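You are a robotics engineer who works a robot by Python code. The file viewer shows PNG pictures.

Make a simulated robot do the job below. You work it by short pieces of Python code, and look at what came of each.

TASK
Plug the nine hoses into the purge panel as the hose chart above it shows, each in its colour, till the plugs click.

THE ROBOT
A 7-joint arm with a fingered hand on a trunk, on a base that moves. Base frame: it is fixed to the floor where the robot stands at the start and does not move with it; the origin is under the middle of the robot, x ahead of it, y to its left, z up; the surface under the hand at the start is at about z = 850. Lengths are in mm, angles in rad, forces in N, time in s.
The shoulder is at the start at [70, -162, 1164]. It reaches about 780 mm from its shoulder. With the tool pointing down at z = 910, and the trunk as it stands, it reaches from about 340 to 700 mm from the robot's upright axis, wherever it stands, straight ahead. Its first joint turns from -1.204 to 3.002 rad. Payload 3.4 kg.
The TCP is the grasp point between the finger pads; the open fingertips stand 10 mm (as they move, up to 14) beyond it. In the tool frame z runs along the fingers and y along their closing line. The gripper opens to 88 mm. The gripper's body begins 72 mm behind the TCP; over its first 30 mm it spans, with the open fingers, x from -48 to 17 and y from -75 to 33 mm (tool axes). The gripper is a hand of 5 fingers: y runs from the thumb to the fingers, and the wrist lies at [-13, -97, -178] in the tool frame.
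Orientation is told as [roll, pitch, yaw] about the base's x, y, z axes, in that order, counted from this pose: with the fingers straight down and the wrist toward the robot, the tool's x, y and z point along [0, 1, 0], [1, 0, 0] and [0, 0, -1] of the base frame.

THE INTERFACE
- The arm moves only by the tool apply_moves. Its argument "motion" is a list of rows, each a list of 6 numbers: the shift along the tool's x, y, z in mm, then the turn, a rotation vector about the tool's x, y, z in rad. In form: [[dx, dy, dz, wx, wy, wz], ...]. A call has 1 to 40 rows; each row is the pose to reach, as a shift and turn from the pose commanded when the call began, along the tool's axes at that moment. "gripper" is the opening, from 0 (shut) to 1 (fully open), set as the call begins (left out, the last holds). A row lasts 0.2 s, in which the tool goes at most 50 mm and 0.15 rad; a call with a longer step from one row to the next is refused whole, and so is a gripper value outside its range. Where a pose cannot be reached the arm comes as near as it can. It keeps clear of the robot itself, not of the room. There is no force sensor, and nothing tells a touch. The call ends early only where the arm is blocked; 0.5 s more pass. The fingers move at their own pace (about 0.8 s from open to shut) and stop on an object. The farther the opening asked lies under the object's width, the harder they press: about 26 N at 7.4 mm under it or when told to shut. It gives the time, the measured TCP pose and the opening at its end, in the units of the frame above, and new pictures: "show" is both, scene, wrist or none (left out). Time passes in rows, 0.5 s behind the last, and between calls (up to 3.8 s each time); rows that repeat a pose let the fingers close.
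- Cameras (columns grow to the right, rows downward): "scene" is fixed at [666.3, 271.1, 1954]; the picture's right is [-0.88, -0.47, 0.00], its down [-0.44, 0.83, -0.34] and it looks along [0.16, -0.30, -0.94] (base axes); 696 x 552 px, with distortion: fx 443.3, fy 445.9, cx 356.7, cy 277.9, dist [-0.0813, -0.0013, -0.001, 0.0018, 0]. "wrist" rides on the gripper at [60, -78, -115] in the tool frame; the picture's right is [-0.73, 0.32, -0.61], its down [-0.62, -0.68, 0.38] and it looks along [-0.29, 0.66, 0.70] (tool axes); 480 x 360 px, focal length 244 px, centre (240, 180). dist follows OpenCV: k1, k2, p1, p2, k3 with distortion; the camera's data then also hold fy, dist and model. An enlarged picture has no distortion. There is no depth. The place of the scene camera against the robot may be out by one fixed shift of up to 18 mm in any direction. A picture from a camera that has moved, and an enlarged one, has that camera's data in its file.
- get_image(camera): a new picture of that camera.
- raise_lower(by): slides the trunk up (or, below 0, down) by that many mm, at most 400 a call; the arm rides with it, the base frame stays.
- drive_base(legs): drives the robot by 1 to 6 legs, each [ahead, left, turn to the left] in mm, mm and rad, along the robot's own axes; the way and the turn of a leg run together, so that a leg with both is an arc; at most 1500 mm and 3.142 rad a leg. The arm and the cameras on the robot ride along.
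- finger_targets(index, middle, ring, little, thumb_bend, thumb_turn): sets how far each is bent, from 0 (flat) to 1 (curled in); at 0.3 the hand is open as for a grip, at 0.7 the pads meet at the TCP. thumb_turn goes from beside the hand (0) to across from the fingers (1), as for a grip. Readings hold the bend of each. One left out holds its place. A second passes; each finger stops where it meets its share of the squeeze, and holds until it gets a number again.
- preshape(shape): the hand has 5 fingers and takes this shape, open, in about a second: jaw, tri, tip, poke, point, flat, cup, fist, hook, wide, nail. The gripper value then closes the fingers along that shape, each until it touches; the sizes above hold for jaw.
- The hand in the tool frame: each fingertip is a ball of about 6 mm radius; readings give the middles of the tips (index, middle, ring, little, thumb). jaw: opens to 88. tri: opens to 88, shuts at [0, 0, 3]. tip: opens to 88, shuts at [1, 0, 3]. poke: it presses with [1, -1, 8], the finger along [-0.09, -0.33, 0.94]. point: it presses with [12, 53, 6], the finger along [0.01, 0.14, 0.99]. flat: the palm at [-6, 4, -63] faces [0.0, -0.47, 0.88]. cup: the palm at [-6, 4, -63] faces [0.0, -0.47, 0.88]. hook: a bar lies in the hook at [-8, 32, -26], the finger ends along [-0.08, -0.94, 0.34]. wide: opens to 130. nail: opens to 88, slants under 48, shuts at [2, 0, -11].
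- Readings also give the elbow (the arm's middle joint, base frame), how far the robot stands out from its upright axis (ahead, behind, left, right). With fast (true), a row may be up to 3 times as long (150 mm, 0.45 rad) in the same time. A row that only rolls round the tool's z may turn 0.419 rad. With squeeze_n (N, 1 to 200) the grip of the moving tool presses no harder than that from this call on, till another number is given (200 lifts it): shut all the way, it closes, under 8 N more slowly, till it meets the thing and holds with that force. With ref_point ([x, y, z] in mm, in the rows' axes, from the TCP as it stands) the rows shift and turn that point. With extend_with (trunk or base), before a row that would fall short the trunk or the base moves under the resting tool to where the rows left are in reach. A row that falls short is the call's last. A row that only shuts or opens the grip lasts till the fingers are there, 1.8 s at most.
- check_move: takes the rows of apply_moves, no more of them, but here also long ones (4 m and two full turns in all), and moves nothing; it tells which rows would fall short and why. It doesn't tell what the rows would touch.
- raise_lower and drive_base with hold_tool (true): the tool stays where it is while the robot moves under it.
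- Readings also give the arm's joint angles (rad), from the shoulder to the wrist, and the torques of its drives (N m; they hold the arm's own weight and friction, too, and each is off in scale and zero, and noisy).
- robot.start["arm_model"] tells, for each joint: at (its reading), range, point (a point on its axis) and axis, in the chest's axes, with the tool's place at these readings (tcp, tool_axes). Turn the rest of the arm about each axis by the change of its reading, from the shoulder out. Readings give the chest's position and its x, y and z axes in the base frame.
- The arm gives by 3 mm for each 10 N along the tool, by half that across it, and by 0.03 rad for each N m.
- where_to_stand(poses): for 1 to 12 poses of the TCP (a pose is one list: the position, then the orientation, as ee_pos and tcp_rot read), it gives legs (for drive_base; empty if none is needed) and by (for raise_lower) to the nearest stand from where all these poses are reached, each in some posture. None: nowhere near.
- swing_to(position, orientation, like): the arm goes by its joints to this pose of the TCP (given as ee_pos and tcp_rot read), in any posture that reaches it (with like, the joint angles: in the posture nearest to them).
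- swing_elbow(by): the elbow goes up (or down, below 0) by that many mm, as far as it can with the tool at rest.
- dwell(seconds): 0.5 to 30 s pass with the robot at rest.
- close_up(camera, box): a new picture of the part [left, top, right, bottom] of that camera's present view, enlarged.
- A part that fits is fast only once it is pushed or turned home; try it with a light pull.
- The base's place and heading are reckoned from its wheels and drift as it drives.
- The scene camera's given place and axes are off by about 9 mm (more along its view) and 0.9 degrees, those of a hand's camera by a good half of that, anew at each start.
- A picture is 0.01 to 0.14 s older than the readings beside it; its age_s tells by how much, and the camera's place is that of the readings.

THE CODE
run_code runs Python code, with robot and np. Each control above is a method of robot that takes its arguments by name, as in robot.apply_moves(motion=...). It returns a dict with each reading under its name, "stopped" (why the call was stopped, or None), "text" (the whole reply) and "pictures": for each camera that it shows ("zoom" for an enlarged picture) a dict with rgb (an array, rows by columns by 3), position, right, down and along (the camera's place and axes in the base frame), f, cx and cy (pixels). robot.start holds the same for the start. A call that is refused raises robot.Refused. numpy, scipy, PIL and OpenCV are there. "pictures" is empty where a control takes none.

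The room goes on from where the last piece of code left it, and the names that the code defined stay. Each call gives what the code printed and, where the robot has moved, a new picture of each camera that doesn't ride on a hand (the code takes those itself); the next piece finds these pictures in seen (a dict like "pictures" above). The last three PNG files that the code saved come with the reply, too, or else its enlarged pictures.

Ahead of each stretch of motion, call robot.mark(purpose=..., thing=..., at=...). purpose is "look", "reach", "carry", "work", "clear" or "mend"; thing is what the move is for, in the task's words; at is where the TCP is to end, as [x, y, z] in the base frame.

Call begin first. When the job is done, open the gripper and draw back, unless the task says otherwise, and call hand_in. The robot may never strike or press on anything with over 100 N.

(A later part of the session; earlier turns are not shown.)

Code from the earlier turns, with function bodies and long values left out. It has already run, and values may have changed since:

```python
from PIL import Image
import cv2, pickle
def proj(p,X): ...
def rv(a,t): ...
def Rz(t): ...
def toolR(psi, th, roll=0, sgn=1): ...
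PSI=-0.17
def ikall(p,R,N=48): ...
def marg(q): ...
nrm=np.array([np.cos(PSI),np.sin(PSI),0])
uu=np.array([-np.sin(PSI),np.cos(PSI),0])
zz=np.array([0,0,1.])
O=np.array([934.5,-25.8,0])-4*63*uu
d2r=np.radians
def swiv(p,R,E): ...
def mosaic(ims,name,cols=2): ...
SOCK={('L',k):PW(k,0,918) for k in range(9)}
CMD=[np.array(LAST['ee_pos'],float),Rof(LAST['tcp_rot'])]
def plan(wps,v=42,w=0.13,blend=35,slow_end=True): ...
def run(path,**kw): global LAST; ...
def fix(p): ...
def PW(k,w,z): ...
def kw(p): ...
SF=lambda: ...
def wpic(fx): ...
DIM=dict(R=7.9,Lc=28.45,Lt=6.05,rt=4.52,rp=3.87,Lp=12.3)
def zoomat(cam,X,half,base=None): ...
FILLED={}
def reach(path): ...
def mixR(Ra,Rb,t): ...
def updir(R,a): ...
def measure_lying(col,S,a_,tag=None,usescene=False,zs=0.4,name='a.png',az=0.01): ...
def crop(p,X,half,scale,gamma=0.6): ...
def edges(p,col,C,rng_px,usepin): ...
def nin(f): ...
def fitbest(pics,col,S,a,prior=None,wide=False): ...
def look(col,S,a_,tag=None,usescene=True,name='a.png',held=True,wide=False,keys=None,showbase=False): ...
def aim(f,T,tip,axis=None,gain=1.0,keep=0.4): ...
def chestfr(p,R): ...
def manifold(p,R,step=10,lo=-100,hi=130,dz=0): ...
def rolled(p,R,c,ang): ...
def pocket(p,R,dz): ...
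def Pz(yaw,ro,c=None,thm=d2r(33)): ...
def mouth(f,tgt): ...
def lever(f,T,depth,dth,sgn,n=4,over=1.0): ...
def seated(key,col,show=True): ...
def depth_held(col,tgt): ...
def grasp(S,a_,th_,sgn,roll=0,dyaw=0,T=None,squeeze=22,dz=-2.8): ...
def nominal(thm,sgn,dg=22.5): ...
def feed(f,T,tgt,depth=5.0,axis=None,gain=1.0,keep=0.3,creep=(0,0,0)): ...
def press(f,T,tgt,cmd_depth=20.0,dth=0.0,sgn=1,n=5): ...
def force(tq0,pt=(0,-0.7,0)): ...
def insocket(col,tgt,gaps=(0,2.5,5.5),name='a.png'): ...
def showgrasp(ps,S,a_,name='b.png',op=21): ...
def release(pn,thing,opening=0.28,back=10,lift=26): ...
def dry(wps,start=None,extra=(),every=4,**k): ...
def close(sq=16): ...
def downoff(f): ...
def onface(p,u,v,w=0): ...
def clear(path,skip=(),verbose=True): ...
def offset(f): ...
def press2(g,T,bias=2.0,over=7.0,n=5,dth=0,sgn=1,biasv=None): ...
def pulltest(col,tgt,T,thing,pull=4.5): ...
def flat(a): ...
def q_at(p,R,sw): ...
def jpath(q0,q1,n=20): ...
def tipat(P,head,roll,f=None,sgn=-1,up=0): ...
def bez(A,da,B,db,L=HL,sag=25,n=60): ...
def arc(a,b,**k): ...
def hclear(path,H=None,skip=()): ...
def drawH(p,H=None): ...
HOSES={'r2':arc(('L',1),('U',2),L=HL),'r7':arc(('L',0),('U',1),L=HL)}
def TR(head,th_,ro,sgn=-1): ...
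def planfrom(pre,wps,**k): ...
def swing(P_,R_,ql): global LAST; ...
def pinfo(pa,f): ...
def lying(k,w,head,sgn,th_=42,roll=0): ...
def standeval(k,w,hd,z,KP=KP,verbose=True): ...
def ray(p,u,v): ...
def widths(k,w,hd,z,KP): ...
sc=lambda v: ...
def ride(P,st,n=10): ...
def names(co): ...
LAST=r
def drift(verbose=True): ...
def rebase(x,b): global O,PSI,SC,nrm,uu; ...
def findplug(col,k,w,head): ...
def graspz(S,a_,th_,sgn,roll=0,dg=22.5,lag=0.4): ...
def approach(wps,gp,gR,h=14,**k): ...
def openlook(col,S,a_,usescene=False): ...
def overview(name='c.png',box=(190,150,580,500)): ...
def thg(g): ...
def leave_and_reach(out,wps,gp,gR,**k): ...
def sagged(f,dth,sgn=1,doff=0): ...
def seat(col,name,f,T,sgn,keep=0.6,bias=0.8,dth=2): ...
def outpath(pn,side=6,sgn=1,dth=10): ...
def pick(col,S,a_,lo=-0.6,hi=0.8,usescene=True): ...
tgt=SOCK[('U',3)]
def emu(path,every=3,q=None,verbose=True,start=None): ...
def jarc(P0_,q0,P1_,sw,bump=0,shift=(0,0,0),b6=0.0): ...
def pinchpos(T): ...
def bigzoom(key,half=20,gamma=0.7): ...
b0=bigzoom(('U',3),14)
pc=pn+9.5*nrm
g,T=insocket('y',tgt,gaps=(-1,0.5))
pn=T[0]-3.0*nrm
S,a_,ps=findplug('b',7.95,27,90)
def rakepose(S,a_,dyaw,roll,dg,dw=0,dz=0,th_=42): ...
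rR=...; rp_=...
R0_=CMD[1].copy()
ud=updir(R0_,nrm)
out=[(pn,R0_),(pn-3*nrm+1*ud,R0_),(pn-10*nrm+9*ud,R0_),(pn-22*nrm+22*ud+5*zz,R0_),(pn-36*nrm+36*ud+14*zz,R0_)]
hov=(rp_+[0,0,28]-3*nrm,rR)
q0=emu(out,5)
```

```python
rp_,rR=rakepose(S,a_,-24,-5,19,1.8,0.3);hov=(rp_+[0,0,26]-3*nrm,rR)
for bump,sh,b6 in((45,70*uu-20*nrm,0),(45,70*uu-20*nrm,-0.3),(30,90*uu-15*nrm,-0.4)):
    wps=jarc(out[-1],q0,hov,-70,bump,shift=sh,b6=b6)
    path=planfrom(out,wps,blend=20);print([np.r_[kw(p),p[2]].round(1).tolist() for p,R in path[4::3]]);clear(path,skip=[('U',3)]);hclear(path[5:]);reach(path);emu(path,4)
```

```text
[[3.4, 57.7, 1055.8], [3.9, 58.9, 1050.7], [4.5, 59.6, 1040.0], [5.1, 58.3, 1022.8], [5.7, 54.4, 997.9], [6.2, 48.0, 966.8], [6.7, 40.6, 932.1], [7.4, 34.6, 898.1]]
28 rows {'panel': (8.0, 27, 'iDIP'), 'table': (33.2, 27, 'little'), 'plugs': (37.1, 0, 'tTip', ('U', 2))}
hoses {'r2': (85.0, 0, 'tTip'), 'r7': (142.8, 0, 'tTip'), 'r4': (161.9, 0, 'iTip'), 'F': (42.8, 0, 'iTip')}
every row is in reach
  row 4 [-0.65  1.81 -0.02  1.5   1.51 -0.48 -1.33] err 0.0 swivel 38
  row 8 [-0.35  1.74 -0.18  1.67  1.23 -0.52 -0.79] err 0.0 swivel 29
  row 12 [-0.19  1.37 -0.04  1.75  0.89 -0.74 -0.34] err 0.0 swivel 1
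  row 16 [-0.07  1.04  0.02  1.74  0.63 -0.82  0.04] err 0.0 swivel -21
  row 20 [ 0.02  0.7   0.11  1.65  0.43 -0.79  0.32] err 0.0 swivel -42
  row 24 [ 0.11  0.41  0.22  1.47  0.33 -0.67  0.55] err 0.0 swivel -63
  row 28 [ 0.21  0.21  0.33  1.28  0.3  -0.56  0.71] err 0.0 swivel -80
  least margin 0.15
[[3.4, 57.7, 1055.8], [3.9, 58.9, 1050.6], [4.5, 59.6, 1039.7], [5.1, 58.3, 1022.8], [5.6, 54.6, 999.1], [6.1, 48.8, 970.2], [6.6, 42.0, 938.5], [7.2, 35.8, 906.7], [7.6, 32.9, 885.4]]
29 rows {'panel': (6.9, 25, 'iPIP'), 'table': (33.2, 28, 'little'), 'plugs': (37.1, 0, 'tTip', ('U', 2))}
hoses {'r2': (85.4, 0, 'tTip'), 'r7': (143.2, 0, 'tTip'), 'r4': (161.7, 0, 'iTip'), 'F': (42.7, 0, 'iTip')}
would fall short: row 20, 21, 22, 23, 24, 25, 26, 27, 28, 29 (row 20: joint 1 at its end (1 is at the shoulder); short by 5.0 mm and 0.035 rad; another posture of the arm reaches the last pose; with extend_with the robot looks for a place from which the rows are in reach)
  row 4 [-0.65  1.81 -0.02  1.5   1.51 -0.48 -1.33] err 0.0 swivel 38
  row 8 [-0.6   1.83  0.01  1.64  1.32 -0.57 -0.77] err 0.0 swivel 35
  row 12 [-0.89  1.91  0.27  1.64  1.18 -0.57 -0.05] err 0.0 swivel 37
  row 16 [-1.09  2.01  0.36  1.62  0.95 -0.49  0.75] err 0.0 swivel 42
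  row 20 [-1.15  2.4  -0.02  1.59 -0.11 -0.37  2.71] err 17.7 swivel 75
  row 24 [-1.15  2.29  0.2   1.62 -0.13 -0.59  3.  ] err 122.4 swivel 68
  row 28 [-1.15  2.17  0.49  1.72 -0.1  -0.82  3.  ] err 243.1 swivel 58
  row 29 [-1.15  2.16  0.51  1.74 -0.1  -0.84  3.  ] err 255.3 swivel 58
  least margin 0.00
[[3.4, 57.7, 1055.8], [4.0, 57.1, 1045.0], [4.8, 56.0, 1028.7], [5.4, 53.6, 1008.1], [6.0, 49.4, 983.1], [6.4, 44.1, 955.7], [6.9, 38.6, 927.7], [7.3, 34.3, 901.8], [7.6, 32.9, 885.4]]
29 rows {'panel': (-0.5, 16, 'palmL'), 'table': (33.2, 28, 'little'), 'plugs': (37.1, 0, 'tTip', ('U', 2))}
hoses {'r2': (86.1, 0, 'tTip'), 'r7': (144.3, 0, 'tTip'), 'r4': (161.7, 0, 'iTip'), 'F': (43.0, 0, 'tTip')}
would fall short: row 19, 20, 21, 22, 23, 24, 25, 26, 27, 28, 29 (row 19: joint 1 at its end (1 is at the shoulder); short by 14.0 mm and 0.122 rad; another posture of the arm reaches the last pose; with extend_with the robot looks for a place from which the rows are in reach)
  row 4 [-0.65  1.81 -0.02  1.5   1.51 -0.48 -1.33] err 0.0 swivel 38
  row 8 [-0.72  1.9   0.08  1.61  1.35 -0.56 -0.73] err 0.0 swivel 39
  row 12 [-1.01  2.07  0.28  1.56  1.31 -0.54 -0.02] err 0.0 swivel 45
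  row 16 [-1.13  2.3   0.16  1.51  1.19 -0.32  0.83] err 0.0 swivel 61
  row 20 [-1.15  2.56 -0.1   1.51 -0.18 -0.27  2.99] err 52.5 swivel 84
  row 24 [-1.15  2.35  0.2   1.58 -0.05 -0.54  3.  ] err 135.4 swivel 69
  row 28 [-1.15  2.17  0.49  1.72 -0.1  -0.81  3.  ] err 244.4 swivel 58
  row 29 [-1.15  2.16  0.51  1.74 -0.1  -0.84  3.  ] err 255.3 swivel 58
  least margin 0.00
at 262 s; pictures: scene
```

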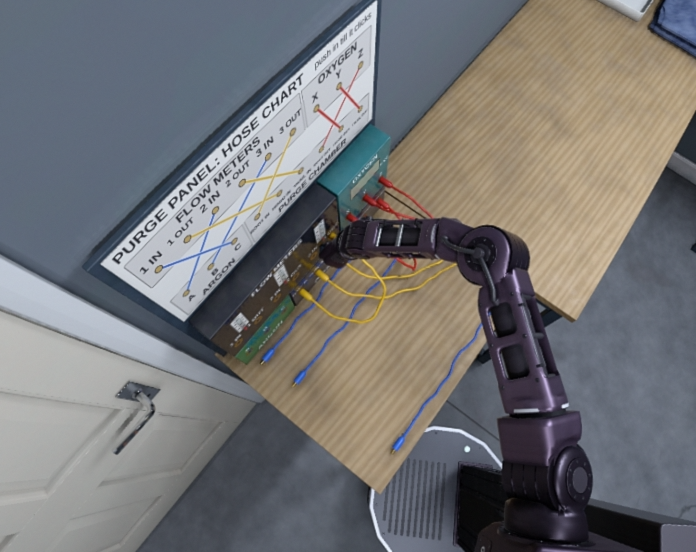

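```python
def frontview(p,k0=2.5,k1=8.6,z0=860,z1=1160,res=0.4,w=0):
    us=np.arange(k1*63.65,k0*63.65,-res);zs=np.arange(z1,z0,-res);U,Z=np.meshgrid(us,zs)
    P=O+U.reshape(-1,1)*uu-w*nrm+Z.reshape(-1,1)*zz
    uv=proj(p,P).astype(np.float32).reshape(len(zs),len(us),2)-0.5
    im=cv2.remap(np.asarray(p['rgb']).astype(np.uint8),uv[...,0],uv[...,1],cv2.INTER_CUBIC)
    for z in range(z0,z1,20):y=int((z1-z)/res);cv2.line(im,(0,y),(12,y),(255,255,255),1);cv2.putText(im,str(z),(14,y+4),0,0.4,(255,255,255),1)
    for k in range(3,9):x=int((k1-k)*63.65/res);cv2.line(im,(x,0),(x,12),(255,255,255),1);cv2.putText(im,str(k),(x+2,24),0,0.5,(255,255,255),1)
    return im
p=fix(robot.close_up(camera='scene',box=[195,215,365,350])['pictures']['zoom'])
Image.fromarray(frontview(p)).save('a.png')
for k_ in(3.5,5.5,7.5):HOSES['tube%d'%k_]=np.array([PW(k_,10,z) for z in np.arange(1045,1126,4)])
for bump,sh,b6 in((45,70*uu-50*nrm,0.12),):
    wps=jarc(out[-1],q0,hov,-70,bump,shift=sh,b6=b6)
    path=planfrom(out,wps,blend=20);print([np.r_[kw(p),p[2]].round(1).tolist() for p,R in path[4::3]]);clear(path,skip=[('U',3)]);hclear(path);reach(path);emu(path,4)
```

```text
[[3.4, 57.7, 1055.8], [3.9, 68.6, 1051.3], [4.4, 79.6, 1041.8], [5.0, 85.8, 1026.4], [5.5, 85.3, 1004.1], [6.1, 77.0, 974.8], [6.6, 62.6, 941.5], [7.2, 45.2, 907.9], [7.6, 32.9, 885.4]]
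29 rows {'panel': (8.0, 28, 'iDIP'), 'table': (33.2, 28, 'little'), 'plugs': (37.1, 0, 'tTip', ('U', 2))}
hoses {'r2': (44.2, 0, 'tTip'), 'r7': (106.5, 0, 'tTip'), 'r4': (112.0, 0, 'iTip'), 'F': (8.9, 2, 'tTip'), 'tube3': (2.7, 0, 'little'), 'tube5': (48.3, 20, 'palmL'), 'tube7': (76.7, 23, 'iMCP')}
every row is in reach
  row 4 [-0.65  1.81 -0.02  1.5   1.51 -0.48 -1.33] err 0.0 swivel 38
  row 8 [-0.19  1.78 -0.4   1.73  1.16 -0.43 -0.73] err 0.0 swivel 34
  row 12 [ 0.18  1.67 -0.75  1.86  0.53 -0.41  0.24] err 0.0 swivel 28
  row 16 [ 0.26  1.54 -0.88  1.89  0.   -0.51  1.11] err 0.0 swivel 24
  row 20 [ 0.2   1.32 -0.79  1.8  -0.19 -0.6   1.61] err 0.0 swivel 14
  row 24 [ 0.19  1.04 -0.67  1.58 -0.21 -0.57  1.89] err 0.0 swivel -3
  row 28 [ 0.27  0.78 -0.59  1.31 -0.13 -0.49  2.06] err 0.0 swivel -20
  row 29 [ 0.29  0.75 -0.59  1.28 -0.11 -0.48  2.07] err 0.0 swivel -22
  least margin 0.15
at 262 s; pictures: scene, a.png
```

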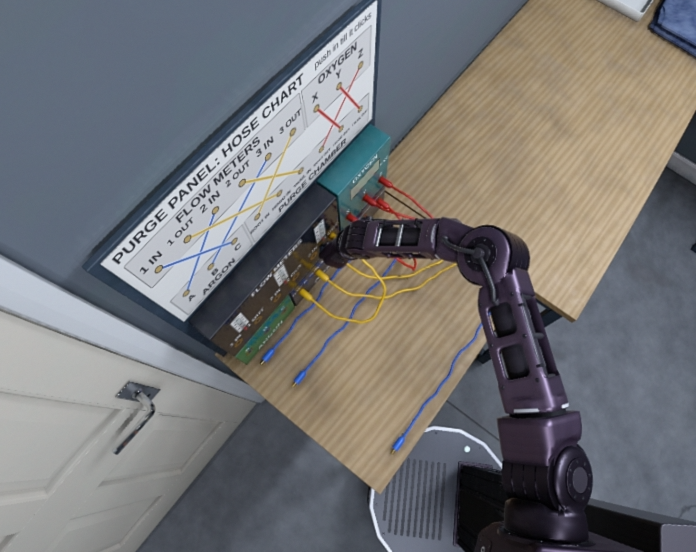

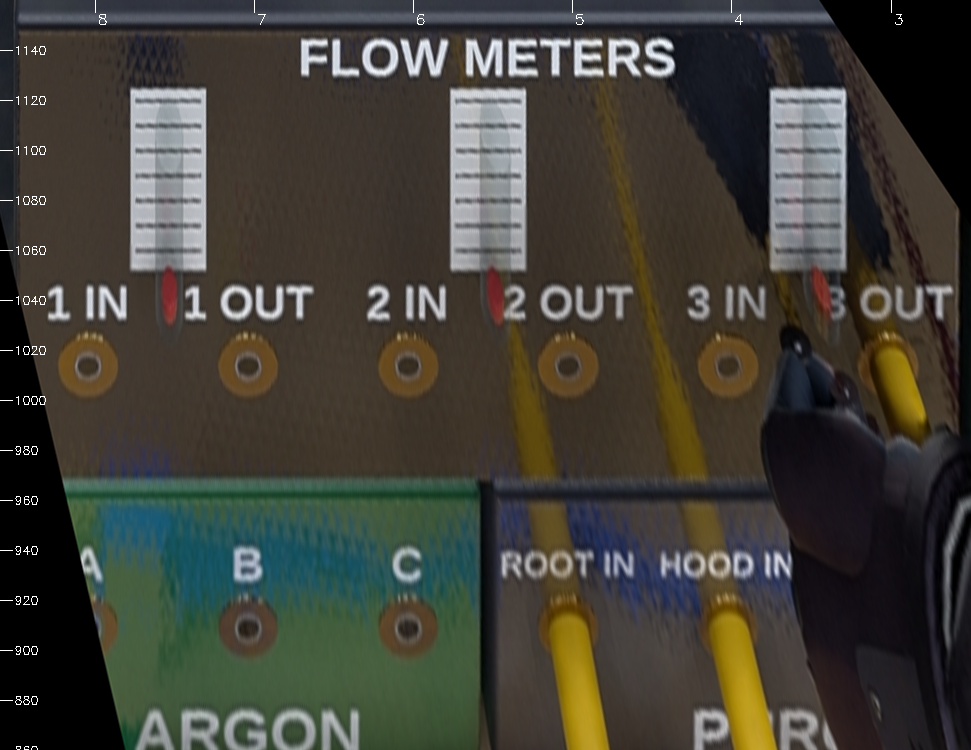

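```python
for k_ in(3.5,5.5,7.5):HOSES['tube%d'%k_]=np.array([PW(k_*64.04/63.65,9.5,z) for z in np.arange(1052,1126,4)])
out=[(pn,R0_),(pn-4*nrm+0.5*ud,R0_),(pn-12*nrm+8*ud,R0_),(pn-24*nrm+22*ud+5*zz,R0_),(pn-36*nrm+36*ud+14*zz,R0_)]
wps=jarc(out[-1],q0,hov,-70,45,shift=70*uu-32*nrm,b6=0.03)
path=planfrom(out,wps,blend=20);clear(path,skip=[('U',3)]);hclear(path);ok=reach(path);qe=emu(path,6)
if ok and marg(qe)>0.2:
    robot.mark(purpose='clear',thing='yellow hose plug in 3 OUT',at=out[-1][0].round().tolist())
    r=run(path[:5],gripper=0.27)
    if reach(path[5:]):
        robot.mark(purpose='reach',thing='left plug of the blue hose beside the panel',at=rp_.round().tolist())
        r=run(path[5:])
        f,T,fx=measure_lying('b',S,a_,usescene=True,zs=0.6)
        print(LAST['fingertips'],[np.r_[kw(T[0]+T[1]@np.array(t_)),(T[0]+T[1]@np.array(t_))[2]].round(2).tolist() for t_ in(LAST['fingertips'][0],LAST['fingertips'][4])],kw(f['S']))
        mosaic([seated(('U',3),'y'),bigzoom(('U',3),14),bigzoom(('U',2),14)],'b.png',3)
```

```text
28 rows {'panel': (8.0, 27, 'iDIP'), 'table': (33.2, 27, 'little'), 'plugs': (37.1, 0, 'tTip', ('U', 2))}
hoses {'r2': (43.7, 1, 'tTip'), 'r7': (106.4, 1, 'tTip'), 'r4': (112.0, 0, 'iTip'), 'F': (8.0, 2, 'tTip'), 'tube3': (2.2, 0, 'little'), 'tube5': (30.0, 19, 'palmL'), 'tube7': (74.1, 21, 'iMCP')}
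every row is in reach
  row 6 [-0.38  1.82 -0.24  1.63  1.41 -0.5  -1.14] err 0.0 swivel 36
  row 12 [-0.1   1.58 -0.36  1.8   0.77 -0.53 -0.  ] err 0.0 swivel 20
  row 18 [-0.08  1.12 -0.17  1.77  0.39 -0.66  0.63] err 0.0 swivel -9
  row 24 [ 0.06  0.6  -0.02  1.49  0.23 -0.6   0.94] err 0.0 swivel -44
  row 28 [ 0.17  0.38  0.08  1.28  0.21 -0.51  1.09] err 0.0 swivel -62
  least margin 0.15
t 263.9 pos [881.7, -45.1, 1053.2] err [ 0.11 -0.27 -2.55] [0.003, -0.001, -0.001] gap 24.3 q [-0.48, 1.4, 0.34, 1.65, 1.15, -1.0, -1.4] chest z 1321.3 stopped None
every row is in reach
t 269.7 pos [954.0, 210.6, 884.9] err [ 2.54 -2.86 -0.55] [-0.002, -0.002, -0.001] gap 24.3 q [0.2, 0.18, 0.37, 1.3, 0.31, -0.57, 0.65] chest z 1322.1 stopped None
sockets 1 d [ 0.44  0.06  0.26 -0.09  0.57 -0.19] rms 0.01 T-CMD [ 1.01 -2.55 -1.76] [-0.002, -0.002, 0.001]
lying S [960.93 233.39 856.32] moved [ 0.13 -0.28 -1.18] a [0.165, 0.986, 0.008] ['170/271', '80/88'] [0.19 0.08 0.29 0.01 0.01 0.05]
[[0.2, 18.1, 2.6], [-7.0, -2.8, -40.5], [-20.9, -5.5, -46.7], [-29.5, -6.4, -51.8], [-0.2, -19.3, 1.8]] [[7.5, 14.07, 883.53], [7.72, 48.47, 880.48]] [ 7.96 26.97]
('U', 3) y shoulder gap -0.55 yaw 0.1 ['65/90']
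at 270 s; pictures: scene, a.png, b.png
```

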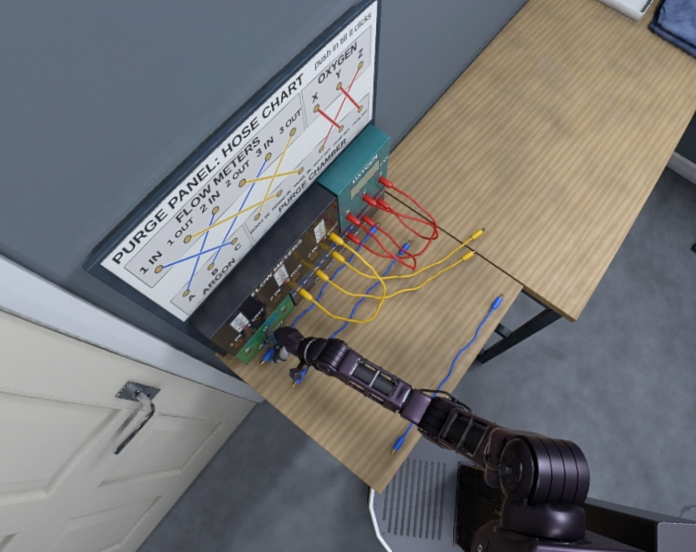

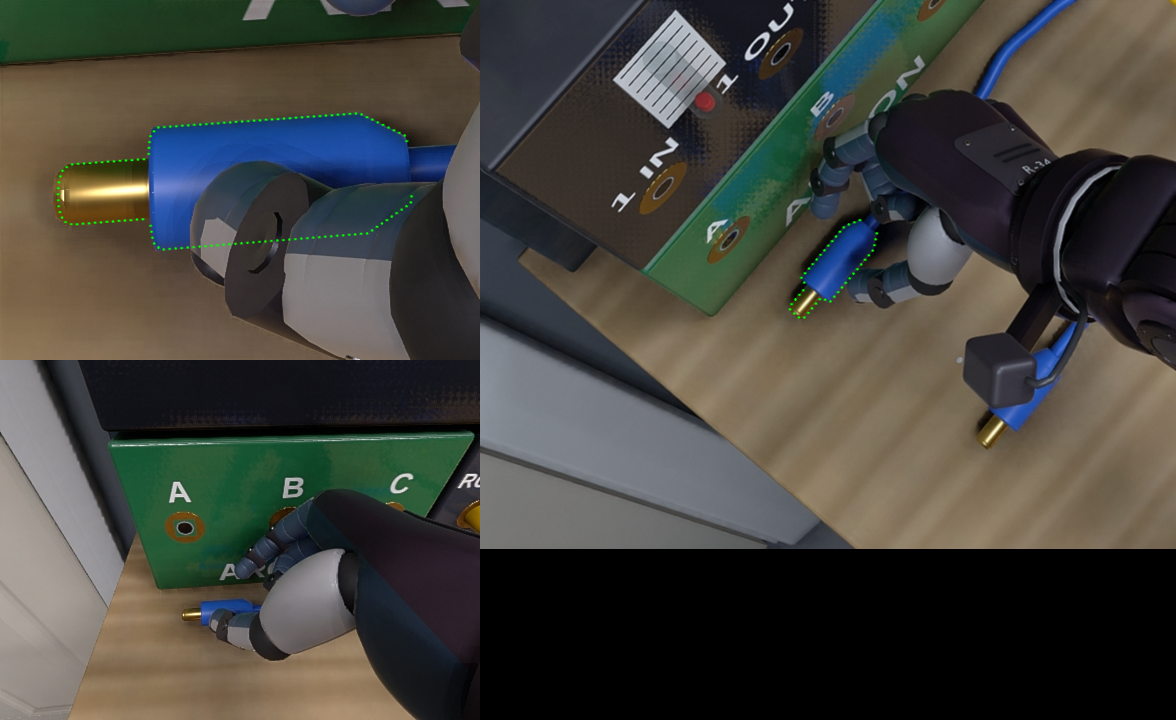

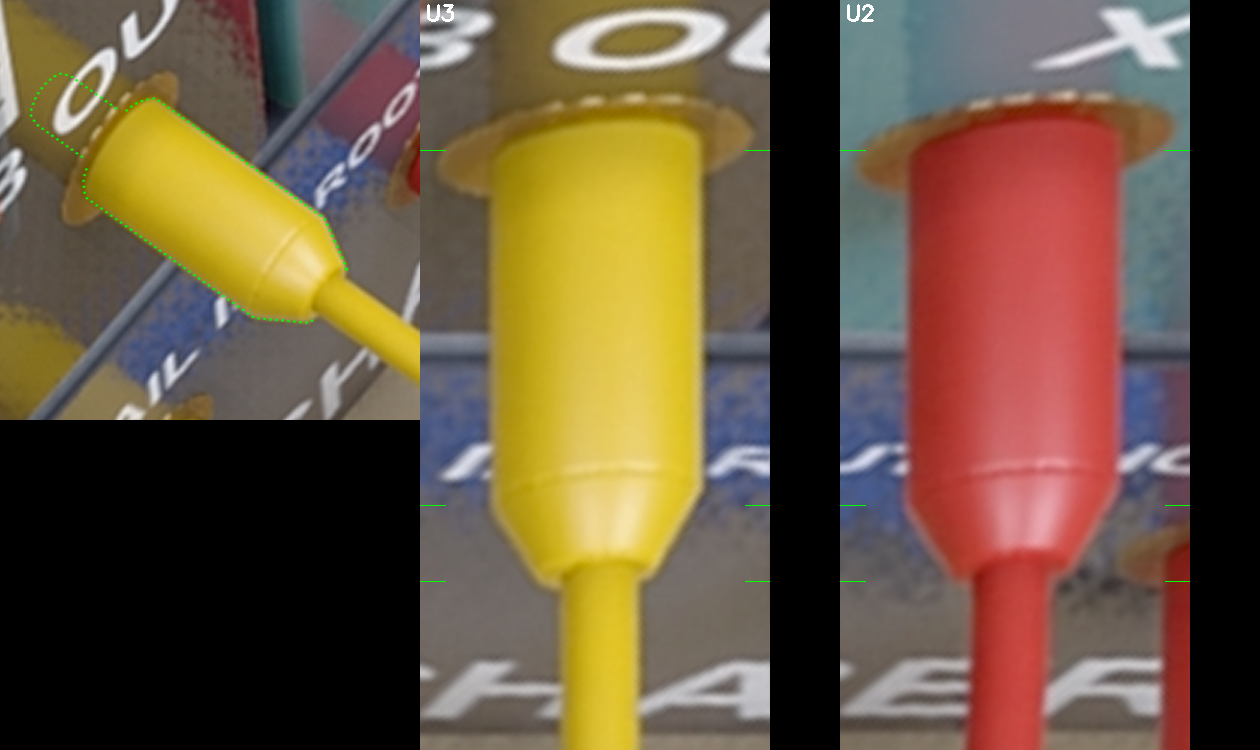

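```python
bias_=(T[0]-CMD[0])*[0.7,0.7,0.5]
p_dn=CMD[0]+[0,0,-24.6]+2.0*nrm
S2=S-19*nrm;a2=Rz(d2r(5))@a_;S2=S-22.5*a_-19*nrm+22.5*a2;S2[2]=857.3
gp,gR=graspz(S2,a2,42,1,dg=22.5,lag=0.6);gp=gp-bias_
side=np.cross(a2,zz);print(side@nrm)
ov=gp-3.8*side
path=[(CMD[0]+[0,0,-10]+1.2*nrm,rR),(p_dn+[0,0,5],rR),(p_dn,rR),(p_dn*0.8+ov*0.2,mixR(rR,gR,0.08)),(p_dn*0.5+ov*0.5,mixR(rR,gR,0.3)),(p_dn*0.25+ov*0.75,mixR(rR,gR,0.55)),(p_dn*0.05+ov*0.95,mixR(rR,gR,0.8)),(ov,gR),(gp,gR)]
for P_ in path: clear([(P_[0]+bias_,P_[1])])
ok=reach(path);qe=emu(path,3)
if ok:
    run(path)
    S3,a3,ps=findplug('b',*kw(S2),95)
    f,T=openlook('b',S3,a3,True);print(kw(f['S']),np.degrees(np.arctan2(f['a']@uu,f['a']@nrm)));clear([T])
```

```text
0.99622608052586
1 rows {'panel': (5.8, 0, 'iDIP'), 'table': (22.3, 0, 'little'), 'plugs': (66.7, 0, 'palmL', ('L', 5))}
1 rows {'panel': (5.0, 0, 'iDIP'), 'table': (12.7, 0, 'little'), 'plugs': (67.7, 0, 'palmL', ('L', 5))}
1 rows {'panel': (5.0, 0, 'iDIP'), 'table': (7.7, 0, 'little'), 'plugs': (68.6, 0, 'palmL', ('L', 5))}
1 rows {'panel': (7.8, 0, 'iPIP'), 'table': (7.5, 0, 'little'), 'plugs': (67.7, 0, 'palmL', ('L', 5))}
1 rows {'panel': (9.8, 0, 'iPIP'), 'table': (7.2, 0, 'little'), 'plugs': (64.8, 0, 'p3', ('L', 5))}
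1 rows {'panel': (10.7, 0, 'iPIP'), 'table': (6.8, 0, 'little'), 'plugs': (58.7, 0, 'p3', ('L', 5))}
1 rows {'panel': (11.0, 0, 'iPIP'), 'table': (6.3, 0, 'little'), 'plugs': (54.2, 0, 'p3', ('L', 5))}
1 rows {'panel': (9.5, 0, 'iPIP'), 'table': (6.0, 0, 'little'), 'plugs': (45.5, 0, 'wring', ('L', 5))}
1 rows {'panel': (5.7, 0, 'iPIP'), 'table': (6.0, 0, 'little'), 'plugs': (43.3, 0, 'wring', ('L', 5))}
every row is in reach
  row 3 [ 0.22  0.2   0.34  1.17  0.36 -0.47  0.62] err 0.0 swivel -81
  row 6 [ 0.2   0.46  0.06  1.1   0.98 -0.49  0.3 ] err 0.0 swivel -55
  row 9 [ 0.33  0.53  0.01  0.87  1.4  -0.66 -0.19] err 0.0 swivel -52
  least margin 0.59
t 271.9 pos [937.5, 214.4, 860.4] err [-0.3   0.58  1.04] [0.002, -0.002, -0.003] gap 23.4 q [0.31, 0.55, -0.02, 0.91, 1.4, -0.64, -0.15] chest z 1322.1 stopped None
b S [936.59 235.83 856.7 ] kw [ 7.93 51.37] head 110.8 [-0.19  0.98 -0.  ] ['78/88']
sockets 1 d [-0.78  0.84  0.2  -1.14 -0.81 -0.07] rms 0.02 T-CMD [-0.76 -0.77 -0.56] [0.0, -0.002, -0.001]
S [936.57 235.92 856.29] ['239/255', '77/88'] R 7.91 | tool a [ 0.73 -0.28  0.62] theta 40.6 dg 19.6 tips beyond axis -1.5 gap 23.4 sd [0.18 0.09 0.29 0.54 0.86]
open offset -2.12 side 3.1
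[ 7.93 51.4 ] 111.33640558852085
1 rows {'panel': (7.4, 0, 'iPIP'), 'table': (6.3, 0, 'little'), 'plugs': (45.1, 0, 'wring', ('L', 5))}
at 272 s; pictures: scene, a.png
```

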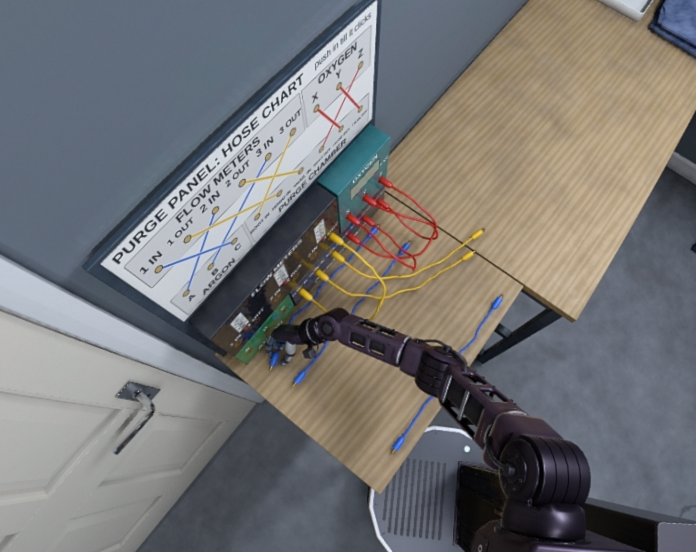

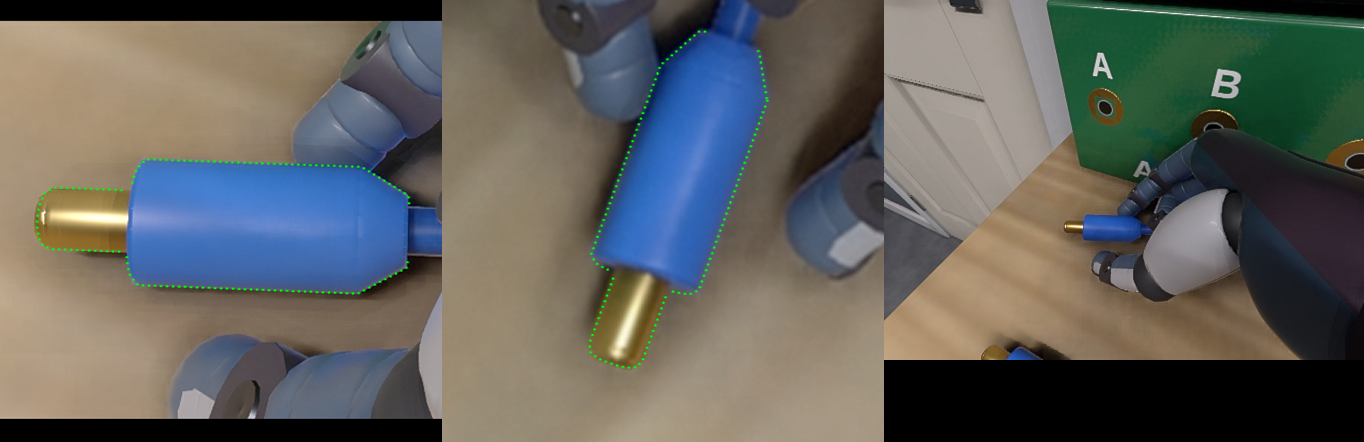

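```python
Sb=f['S'].copy();Sb[2]=857.0;ab=flat(f['a']);hb=np.degrees(np.arctan2(ab@uu,ab@nrm))
for hh,ro_ in((99,-4),(101,-6)):
    gp,gR=rakepose(Sb,ab,hh-hb,ro_,22.5,1.5,0.5);clear([(gp,gR)])
gp,gR=rakepose(Sb,ab,100-hb,-5,22.5,1.5,0.3)
gpc=gp-(T[0]-CMD[0])*[0.7,0.7,0]-[0,0,0.4]
print(gpc-CMD[0])
run([((CMD[0]+gpc)/2,mixR(CMD[1],gR,0.5)),(gpc,gR)])
f,T=openlook('b',f['S'],f['a'],True);clear([T])
if -0.8<offset(f)<0.9:
    close(16)
    f,T,fx=look('b',f['S'],f['a'],usescene=True,showbase=True);print('offset',offset(f))
```

```text
1 rows {'panel': (2.4, 0, 'palmL'), 'table': (6.9, 0, 'little'), 'plugs': (36.7, 0, 'wring', ('L', 5))}
1 rows {'panel': (0.9, 0, 'palmL'), 'table': (7.0, 0, 'little'), 'plugs': (33.5, 0, 'wring', ('L', 5))}
[ 2.48 -1.83 -0.81]
t 272.9 pos [941.3, 210.7, 860.7] err [ 1.02 -1.29  2.15] [0.004, 0.001, -0.004] gap 24.7 q [0.36, 0.52, 0.04, 0.78, 1.56, -0.71, -0.48] chest z 1320.5 stopped None
sockets 1 d [-0.28 -0.09  0.08  0.02 -0.37 -0.32] rms 0.01 T-CMD [-0.18 -0.94  0.78] [0.007, 0.001, -0.004]
S [943.13 237.59 856.8 ] ['238/245', '77/88'] R 7.91 | tool a [ 0.75 -0.06  0.65] theta 41.0 dg 23.5 tips beyond axis -1.8 gap 24.7 sd [0.15 0.09 0.21 0.5  0.69]
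open offset -1.95 side 4.1
1 rows {'panel': (1.5, 0, 'palmL'), 'table': (6.7, 0, 'little'), 'plugs': (34.5, 0, 'wring', ('L', 5))}
at 273 s; pictures: scene, a.png
```

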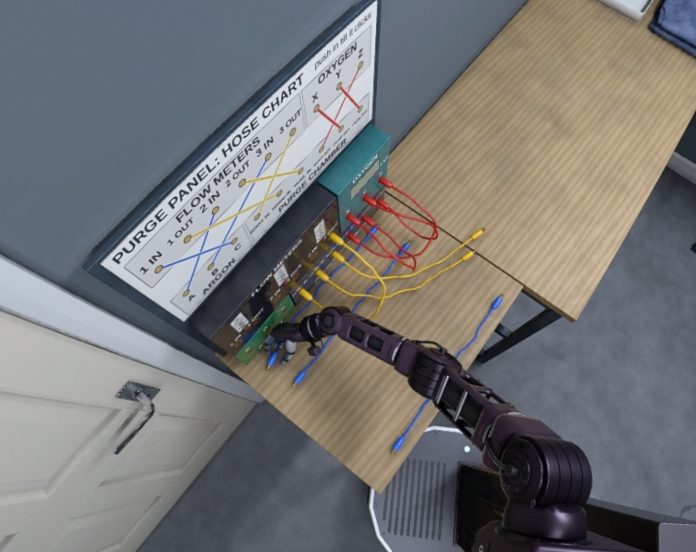

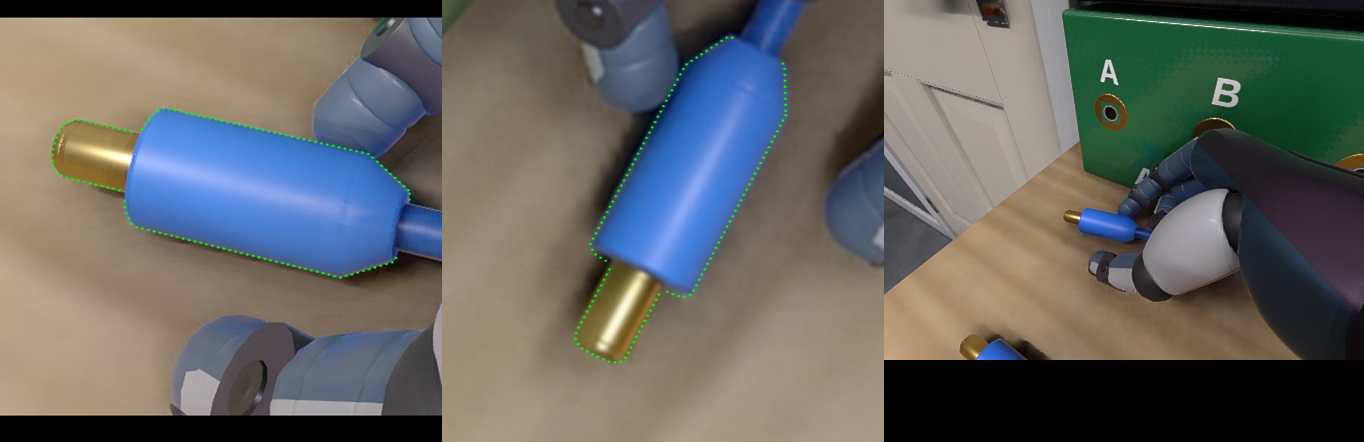

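```python
a_h=flat(f['a']);Rn=rv(a_h,d2r(1.5))@CMD[1]
run([(CMD[0]+[0,0,-2.2]-0.5*nrm,Rn)])
f,T=openlook('b',f['S'],f['a'],True);clear([T])
if -0.9<offset(f)<0.9:
    close(16)
    f,T,fx=look('b',f['S'],f['a'],usescene=True,showbase=True);print('offset',offset(f))
```

```text
t 273.6 pos [939.1, 210.9, 860.5] err [-0.69 -1.18  4.15] [-0.001, 0.004, -0.006] gap 23.8 q [0.37, 0.53, 0.03, 0.77, 1.54, -0.72, -0.44] chest z 1320.9 stopped None
sockets 1 d [ 0.39 -0.09 -0.35 -0.08  0.48  0.15] rms 0.01 T-CMD [-0.67 -1.29  1.8 ] [-0.0, 0.003, -0.005]
S [942.48 237.54 856.63] ['236/244', '75/88'] R 7.91 | tool a [ 0.76 -0.06  0.65] theta 40.8 dg 24.4 tips beyond axis -0.9 gap 23.8 sd [0.15 0.09 0.22 0.49 0.71]
open offset -0.79 side 4.6
1 rows {'panel': (1.6, 0, 'palmL'), 'table': (5.9, 0, 'little'), 'plugs': (34.8, 0, 'wring', ('L', 5))}
t 275.0 pos [942.4, 210.6, 859.0] err [ 2.61 -1.48  2.65] [-0.002, -0.006, -0.007] gap 6.2 q [0.38, 0.52, 0.03, 0.76, 1.54, -0.71, -0.46] chest z 1320.6 stopped None
[0.7, 8.9, 3.9] [2.4, -11.7, 2.5]
sockets 1 d [ 0.34  1.19  0.36 -1.43  0.48  0.24] rms 0.02 T-CMD [ 2.26 -2.59  1.42] [-0.003, -0.007, -0.007]
S [941.2  238.11 856.32] ['191/248', '67/89'] R 7.88 | tool a [0.75 0.   0.67] theta 41.8 dg 25.3 tips beyond axis 0.0 gap 6.2 sd [0.16 0.12 0.25 0.51 0.79]
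offset 0.30569324469852327
at 275 s; pictures: scene, a.png
```

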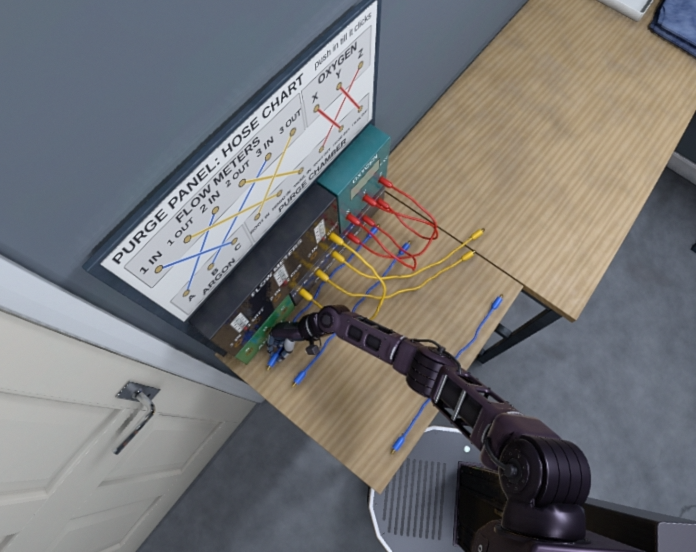

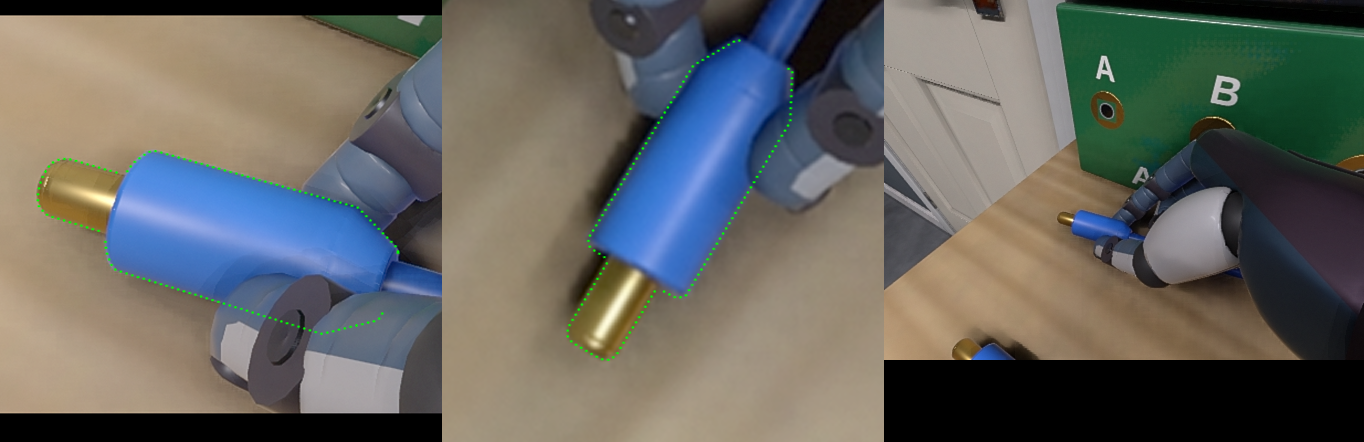

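```python
fm0=sagged(f,0)
def hang(k,w,z,head,up,roll=0,f=None):
    f=f or fm0
    R=toolR(PSI+d2r(head),f['theta']+d2r(up),0,1);a=R@np.array([np.cos(f['theta']),0,np.sin(f['theta'])]);R=rv(a,d2r(roll))@R
    return PW(k,w,z)-R@(f['St']+DIM['Lp']*f['at']),R
def feas(P,lo=-120,hi=45):
    pp,RR=chestfr(*P);q,E,d=ikall(pp,RR,36)
    if not len(q):return 'far/near'
    s=swiv(pp,RR,E);m=(q[:,1]<1.57)&(np.abs(q[:,2])<2.5)&(s>lo)&(s<hi)&(marg(q)>0.1)&(q[:,5]<0)
    return '%d..%d'%(s[m].min(),s[m].max()) if m.any() else 'X'
for P_ in((8.8,100,1365),(7.8,230,1365),(5.5,260,1365),(3.5,280,1365),(2.2,295,1365),(4.0,210,1200),(5.2,130,1050)):
    for up in((55,75) if P_[2]>1300 else (35,55) if P_[2]>1100 else (20,35)):
        print(P_,'up',up,{h:feas(hang(*P_,h,up)) for h in(-30,-10,10,30,50,70,90)})
```

```text
(8.8, 100, 1365) up 55 {-30: 'X', -10: 'X', 10: '-102..-92', 30: '-103..-83', 50: '-116..-46', 70: '-100..9', 90: '-95..4'}
(8.8, 100, 1365) up 75 {-30: 'X', -10: '-96..-96', 10: '-104..-74', 30: '-104..-64', 50: '-114..-54', 70: '-117..22', 90: '-111..18'}
(7.8, 230, 1365) up 55 {-30: 'X', -10: 'X', 10: 'X', 30: 'far/near', 50: 'far/near', 70: 'X', 90: 'X'}
(7.8, 230, 1365) up 75 {-30: 'X', -10: '-101..-101', 10: 'X', 30: 'X', 50: 'X', 70: 'X', 90: 'X'}
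(5.5, 260, 1365) up 55 {-30: 'X', -10: 'far/near', 10: 'far/near', 30: 'far/near', 50: 'X', 70: 'X', 90: '-67..-27'}
(5.5, 260, 1365) up 75 {-30: 'X', -10: 'X', 10: 'far/near', 30: 'far/near', 50: 'X', 70: 'X', 90: '-83..-33'}
(3.5, 280, 1365) up 55 {-30: 'far/near', -10: 'far/near', 10: 'far/near', 30: 'X', 50: '-78..-38', 70: '-69..-39', 90: '-40..-30'}
(3.5, 280, 1365) up 75 {-30: 'X', -10: 'X', 10: 'X', 30: 'X', 50: '-93..-33', 70: '-82..-32', 90: '-68..-48'}
(2.2, 295, 1365) up 55 {-30: 'far/near', -10: 'far/near', 10: 'X', 30: '-83..-33', 50: '-67..-37', 70: '-57..-37', 90: 'X'}
(2.2, 295, 1365) up 75 {-30: 'X', -10: 'X', 10: 'X', 30: '-96..-26', 50: '-87..-37', 70: '-73..-43', 90: 'X'}
(4.0, 210, 1200) up 35 {-30: 'X', -10: 'X', 10: 'X', 30: 'X', 50: '-68..-28', 70: '-60..-20', 90: '-37..-17'}
(4.0, 210, 1200) up 55 {-30: '-107..-97', -10: 'X', 10: 'X', 30: '-108..-28', 50: '-85..-25', 70: '-70..-20', 90: '-41..-21'}
(5.2, 130, 1050) up 20 {-30: 'X', -10: '-110..-100', 10: '-103..-63', 30: '-109..0', 50: '-96..3', 70: '-77..2', 90: '-58..1'}
(5.2, 130, 1050) up 35 {-30: 'X', -10: '-101..-91', 10: '-101..-41', 30: '-96..23', 50: '-113..26', 70: '-86..33', 90: '-59..40'}
at 275 s; pictures: none, as the robot has not moved
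```

```python
for hd_,up in((75,70),(90,70)):
    print('head',hd_,'up',up)
    for w_ in(110,150,190,230,270):
        print(w_,['%s'%feas(hang(k_,w_,1365,hd_,up))[:9].ljust(9) for k_ in(8.5,7.5,6.5,5.5,4.5,3.5)])
st1=[(CMD[0]+[0,0,14]-6*nrm,CMD[1]),hang(8.7,75,905,93,10),hang(9.2,100,1020,85,35),hang(9.1,105,1180,78,55),hang(8.4,110,1368,78,70)]
st2=[hang(6.9,175,1368,85,70),hang(5.6,245,1368,85,70),hang(4.0,275,1368,68,70),hang(2.9,290,1360,58,70)]
st3=[hang(3.2,275,1290,56,68),hang(4.2,215,1170,52,55),hang(5.3,125,1030,42,30),hang(6.0,55,935,15,8,18),hang(6.04,13,909,0,3,25)]
pa=plan(st1);clear(pa);hclear(pa);reach(pa);q1=emu(pa,4)
pb=planfrom([pa[-1]],st2,v=30);clear(pb);q2=emu(pb,3,q=q1,start=pa[-1])
pc=planfrom([pb[-1]],st3);clear(pc);hclear(pc);q3=emu(pc,3,q=q2,start=pb[-1])
```

```text
head 75 up 70
110 ['-118..11 ', '-110..0  ', '-104..-4 ', '-98..-8  ', '-93..-33 ', '-89..-39 ']
150 ['-116..3  ', '-108..-8 ', '-102..-12', '-96..-16 ', '-92..-32 ', '-88..-38 ']
190 ['X        ', 'X        ', '-99..-19 ', '-95..-15 ', '-91..-31 ', '-77..-37 ']
230 ['X        ', 'X        ', 'X        ', '-93..-23 ', '-80..-30 ', '-77..-37 ']
270 ['X        ', 'X        ', 'X        ', 'X        ', '-80..-30 ', '-78..-38 ']
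head 90 up 70
110 ['-112..7  ', '-104..5  ', '-98..-8  ', '-82..-32 ', '-77..-37 ', '-63..-43 ']
150 ['-109..0  ', '-102..-2 ', '-96..-6  ', '-81..-31 ', '-76..-36 ', '-62..-42 ']
190 ['-107..2  ', '-100..-10', '-94..-34 ', '-79..-29 ', '-75..-35 ', '-61..-41 ']
230 ['X        ', 'X        ', '-92..-32 ', '-78..-28 ', '-74..-34 ', '-61..-41 ']
270 ['X        ', 'X        ', 'X        ', '-76..-26 ', '-74..-34 ', '-61..-41 ']
16 rows {'panel': (8.6, 0, 'palmL'), 'table': (17.0, 0, 'little'), 'plugs': (46.4, 0, 'wring', ('L', 5))}
hoses {'r2': (165.4, 0, 'wrist'), 'r7': (229.1, 0, 'wrist'), 'r4': (179.8, 0, 'wrist'), 'F': (27.6, 0, 'wrist'), 'tube3': (130.1, 0, 'wrist'), 'tube5': (89.1, 0, 'wrist'), 'tube7': (62.2, 6, 'iMCP')}
every row is in reach
  row 4 [ 0.1   0.51  0.07  1.32  1.45 -0.59  0.16] err 0.0 swivel -52
  row 8 [-0.03  0.4   0.2   1.71  1.4  -0.46  0.53] err 0.0 swivel -60
  row 12 [ 0.07  0.27  0.38  2.04  1.07 -0.59  1.08] err 0.0 swivel -75
  row 16 [ 0.3   0.28  0.48  2.18  0.93 -0.8   1.41] err 0.0 swivel -84
  least margin 0.34
16 rows {'panel': (126.8, 0, 'iPIP'), 'table': (345.7, 15, 'wrist'), 'plugs': (292.5, 3, 'wrist', ('U', 3))}
  row 3 [ 0.19  0.36  0.6   2.23  1.13 -0.82  1.39] err 0.0 swivel -79
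  row 6 [-0.02  0.43  0.91  2.28  1.55 -0.9   1.28] err 0.0 swivel -74
  row 9 [-0.16  0.39  1.25  2.3   1.83 -1.04  1.22] err 0.0 swivel -73
  row 12 [-0.26  0.35  1.55  2.27  1.9  -1.09  1.19] err 0.0 swivel -74
  row 15 [-0.32  0.33  1.75  2.15  1.91 -1.12  1.12] err 0.0 swivel -75
  row 16 [-0.33  0.33  1.77  2.13  1.91 -1.12  1.11] err 0.0 swivel -75
  least margin 0.21
19 rows {'panel': (44.2, 18, 'tTip'), 'table': (49.1, 18, 'iDIP'), 'plugs': (23.8, 18, 'iPIP', ('L', 5))}
hoses {'r2': (112.1, 9, 'palmL'), 'r7': (166.6, 8, 'palmL'), 'r4': (147.1, 9, 'palmL'), 'F': (15.9, 11, 'palmL'), 'tube3': (142.4, 11, 'iPIP'), 'tube5': (83.7, 18, 'cam'), 'tube7': (97.2, 18, 'cam')}
  row 3 [-0.25  0.2   1.69  2.13  1.87 -1.15  0.93] err 0.0 swivel -76
  row 6 [-0.16  0.01  1.5   2.1   1.66 -1.14  0.62] err 0.0 swivel -79
  row 9 [-0.07 -0.11  1.3   2.06  1.24 -1.02  0.45] err 0.0 swivel -87
  row 12 [ 0.12 -0.23  1.17  2.    0.65 -0.91  0.5 ] err 0.0 swivel -107
  row 15 [ 0.39 -0.33  1.18  1.88 -0.02 -0.91  0.81] err 0.0 swivel -130
  row 18 [ 0.69 -0.33  1.32  1.6  -0.55 -0.81  1.18] err 0.0 swivel -148
  row 19 [ 0.73 -0.32  1.35  1.55 -0.62 -0.79  1.25] err 0.0 swivel -150
  least margin 0.06
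at 275 s; pictures: scene
```

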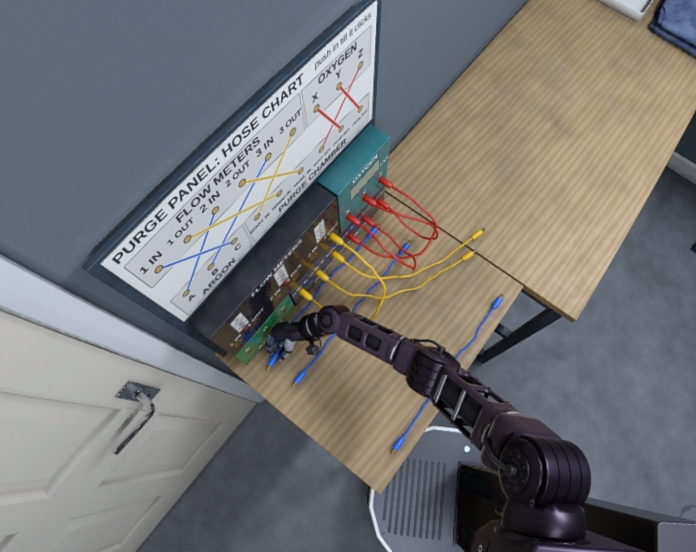

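```python
robot.mark(purpose='carry',thing='blue hose: draw it out from under the others on the way to ARGON C',at=st1[-1][0].round().tolist())
run(pa)
f,T,fx=look('b',fm0,None,wide=True,showbase=True,usescene=True);print('offset',offset(f))
Image.fromarray(np.asarray(robot.close_up(camera='scene',box=[130,230,430,468])['pictures']['zoom']['rgb']).astype(np.uint8)).save('b.png')
```

```text
t 279.3 pos [880.4, 261.9, 1329.0] err [ 1.22  1.15 -1.  ] [0.005, -0.002, 0.001] gap 6.0 q [0.28, 0.3, 0.46, 2.18, 0.92, -0.77, 1.43] chest z 1321.4 stopped None
sockets 0 d [-0.73 -0.24 -0.37  0.2  -0.81  0.15] rms 0.00 T-CMD [ 1.98  1.36 -2.97] [0.003, -0.002, 0.001]
S [ 883.45  270.94 1354.23] ['196/250', '46/94'] R 7.88 | tool a [0.8  0.03 0.6 ] theta 37.1 dg 24.3 tips beyond axis -0.6 gap 6.0 sd [0.14 0.12 0.07 0.53 0.66]
offset 0.1155384338500833
at 286 s; pictures: scene, a.png, b.png
```

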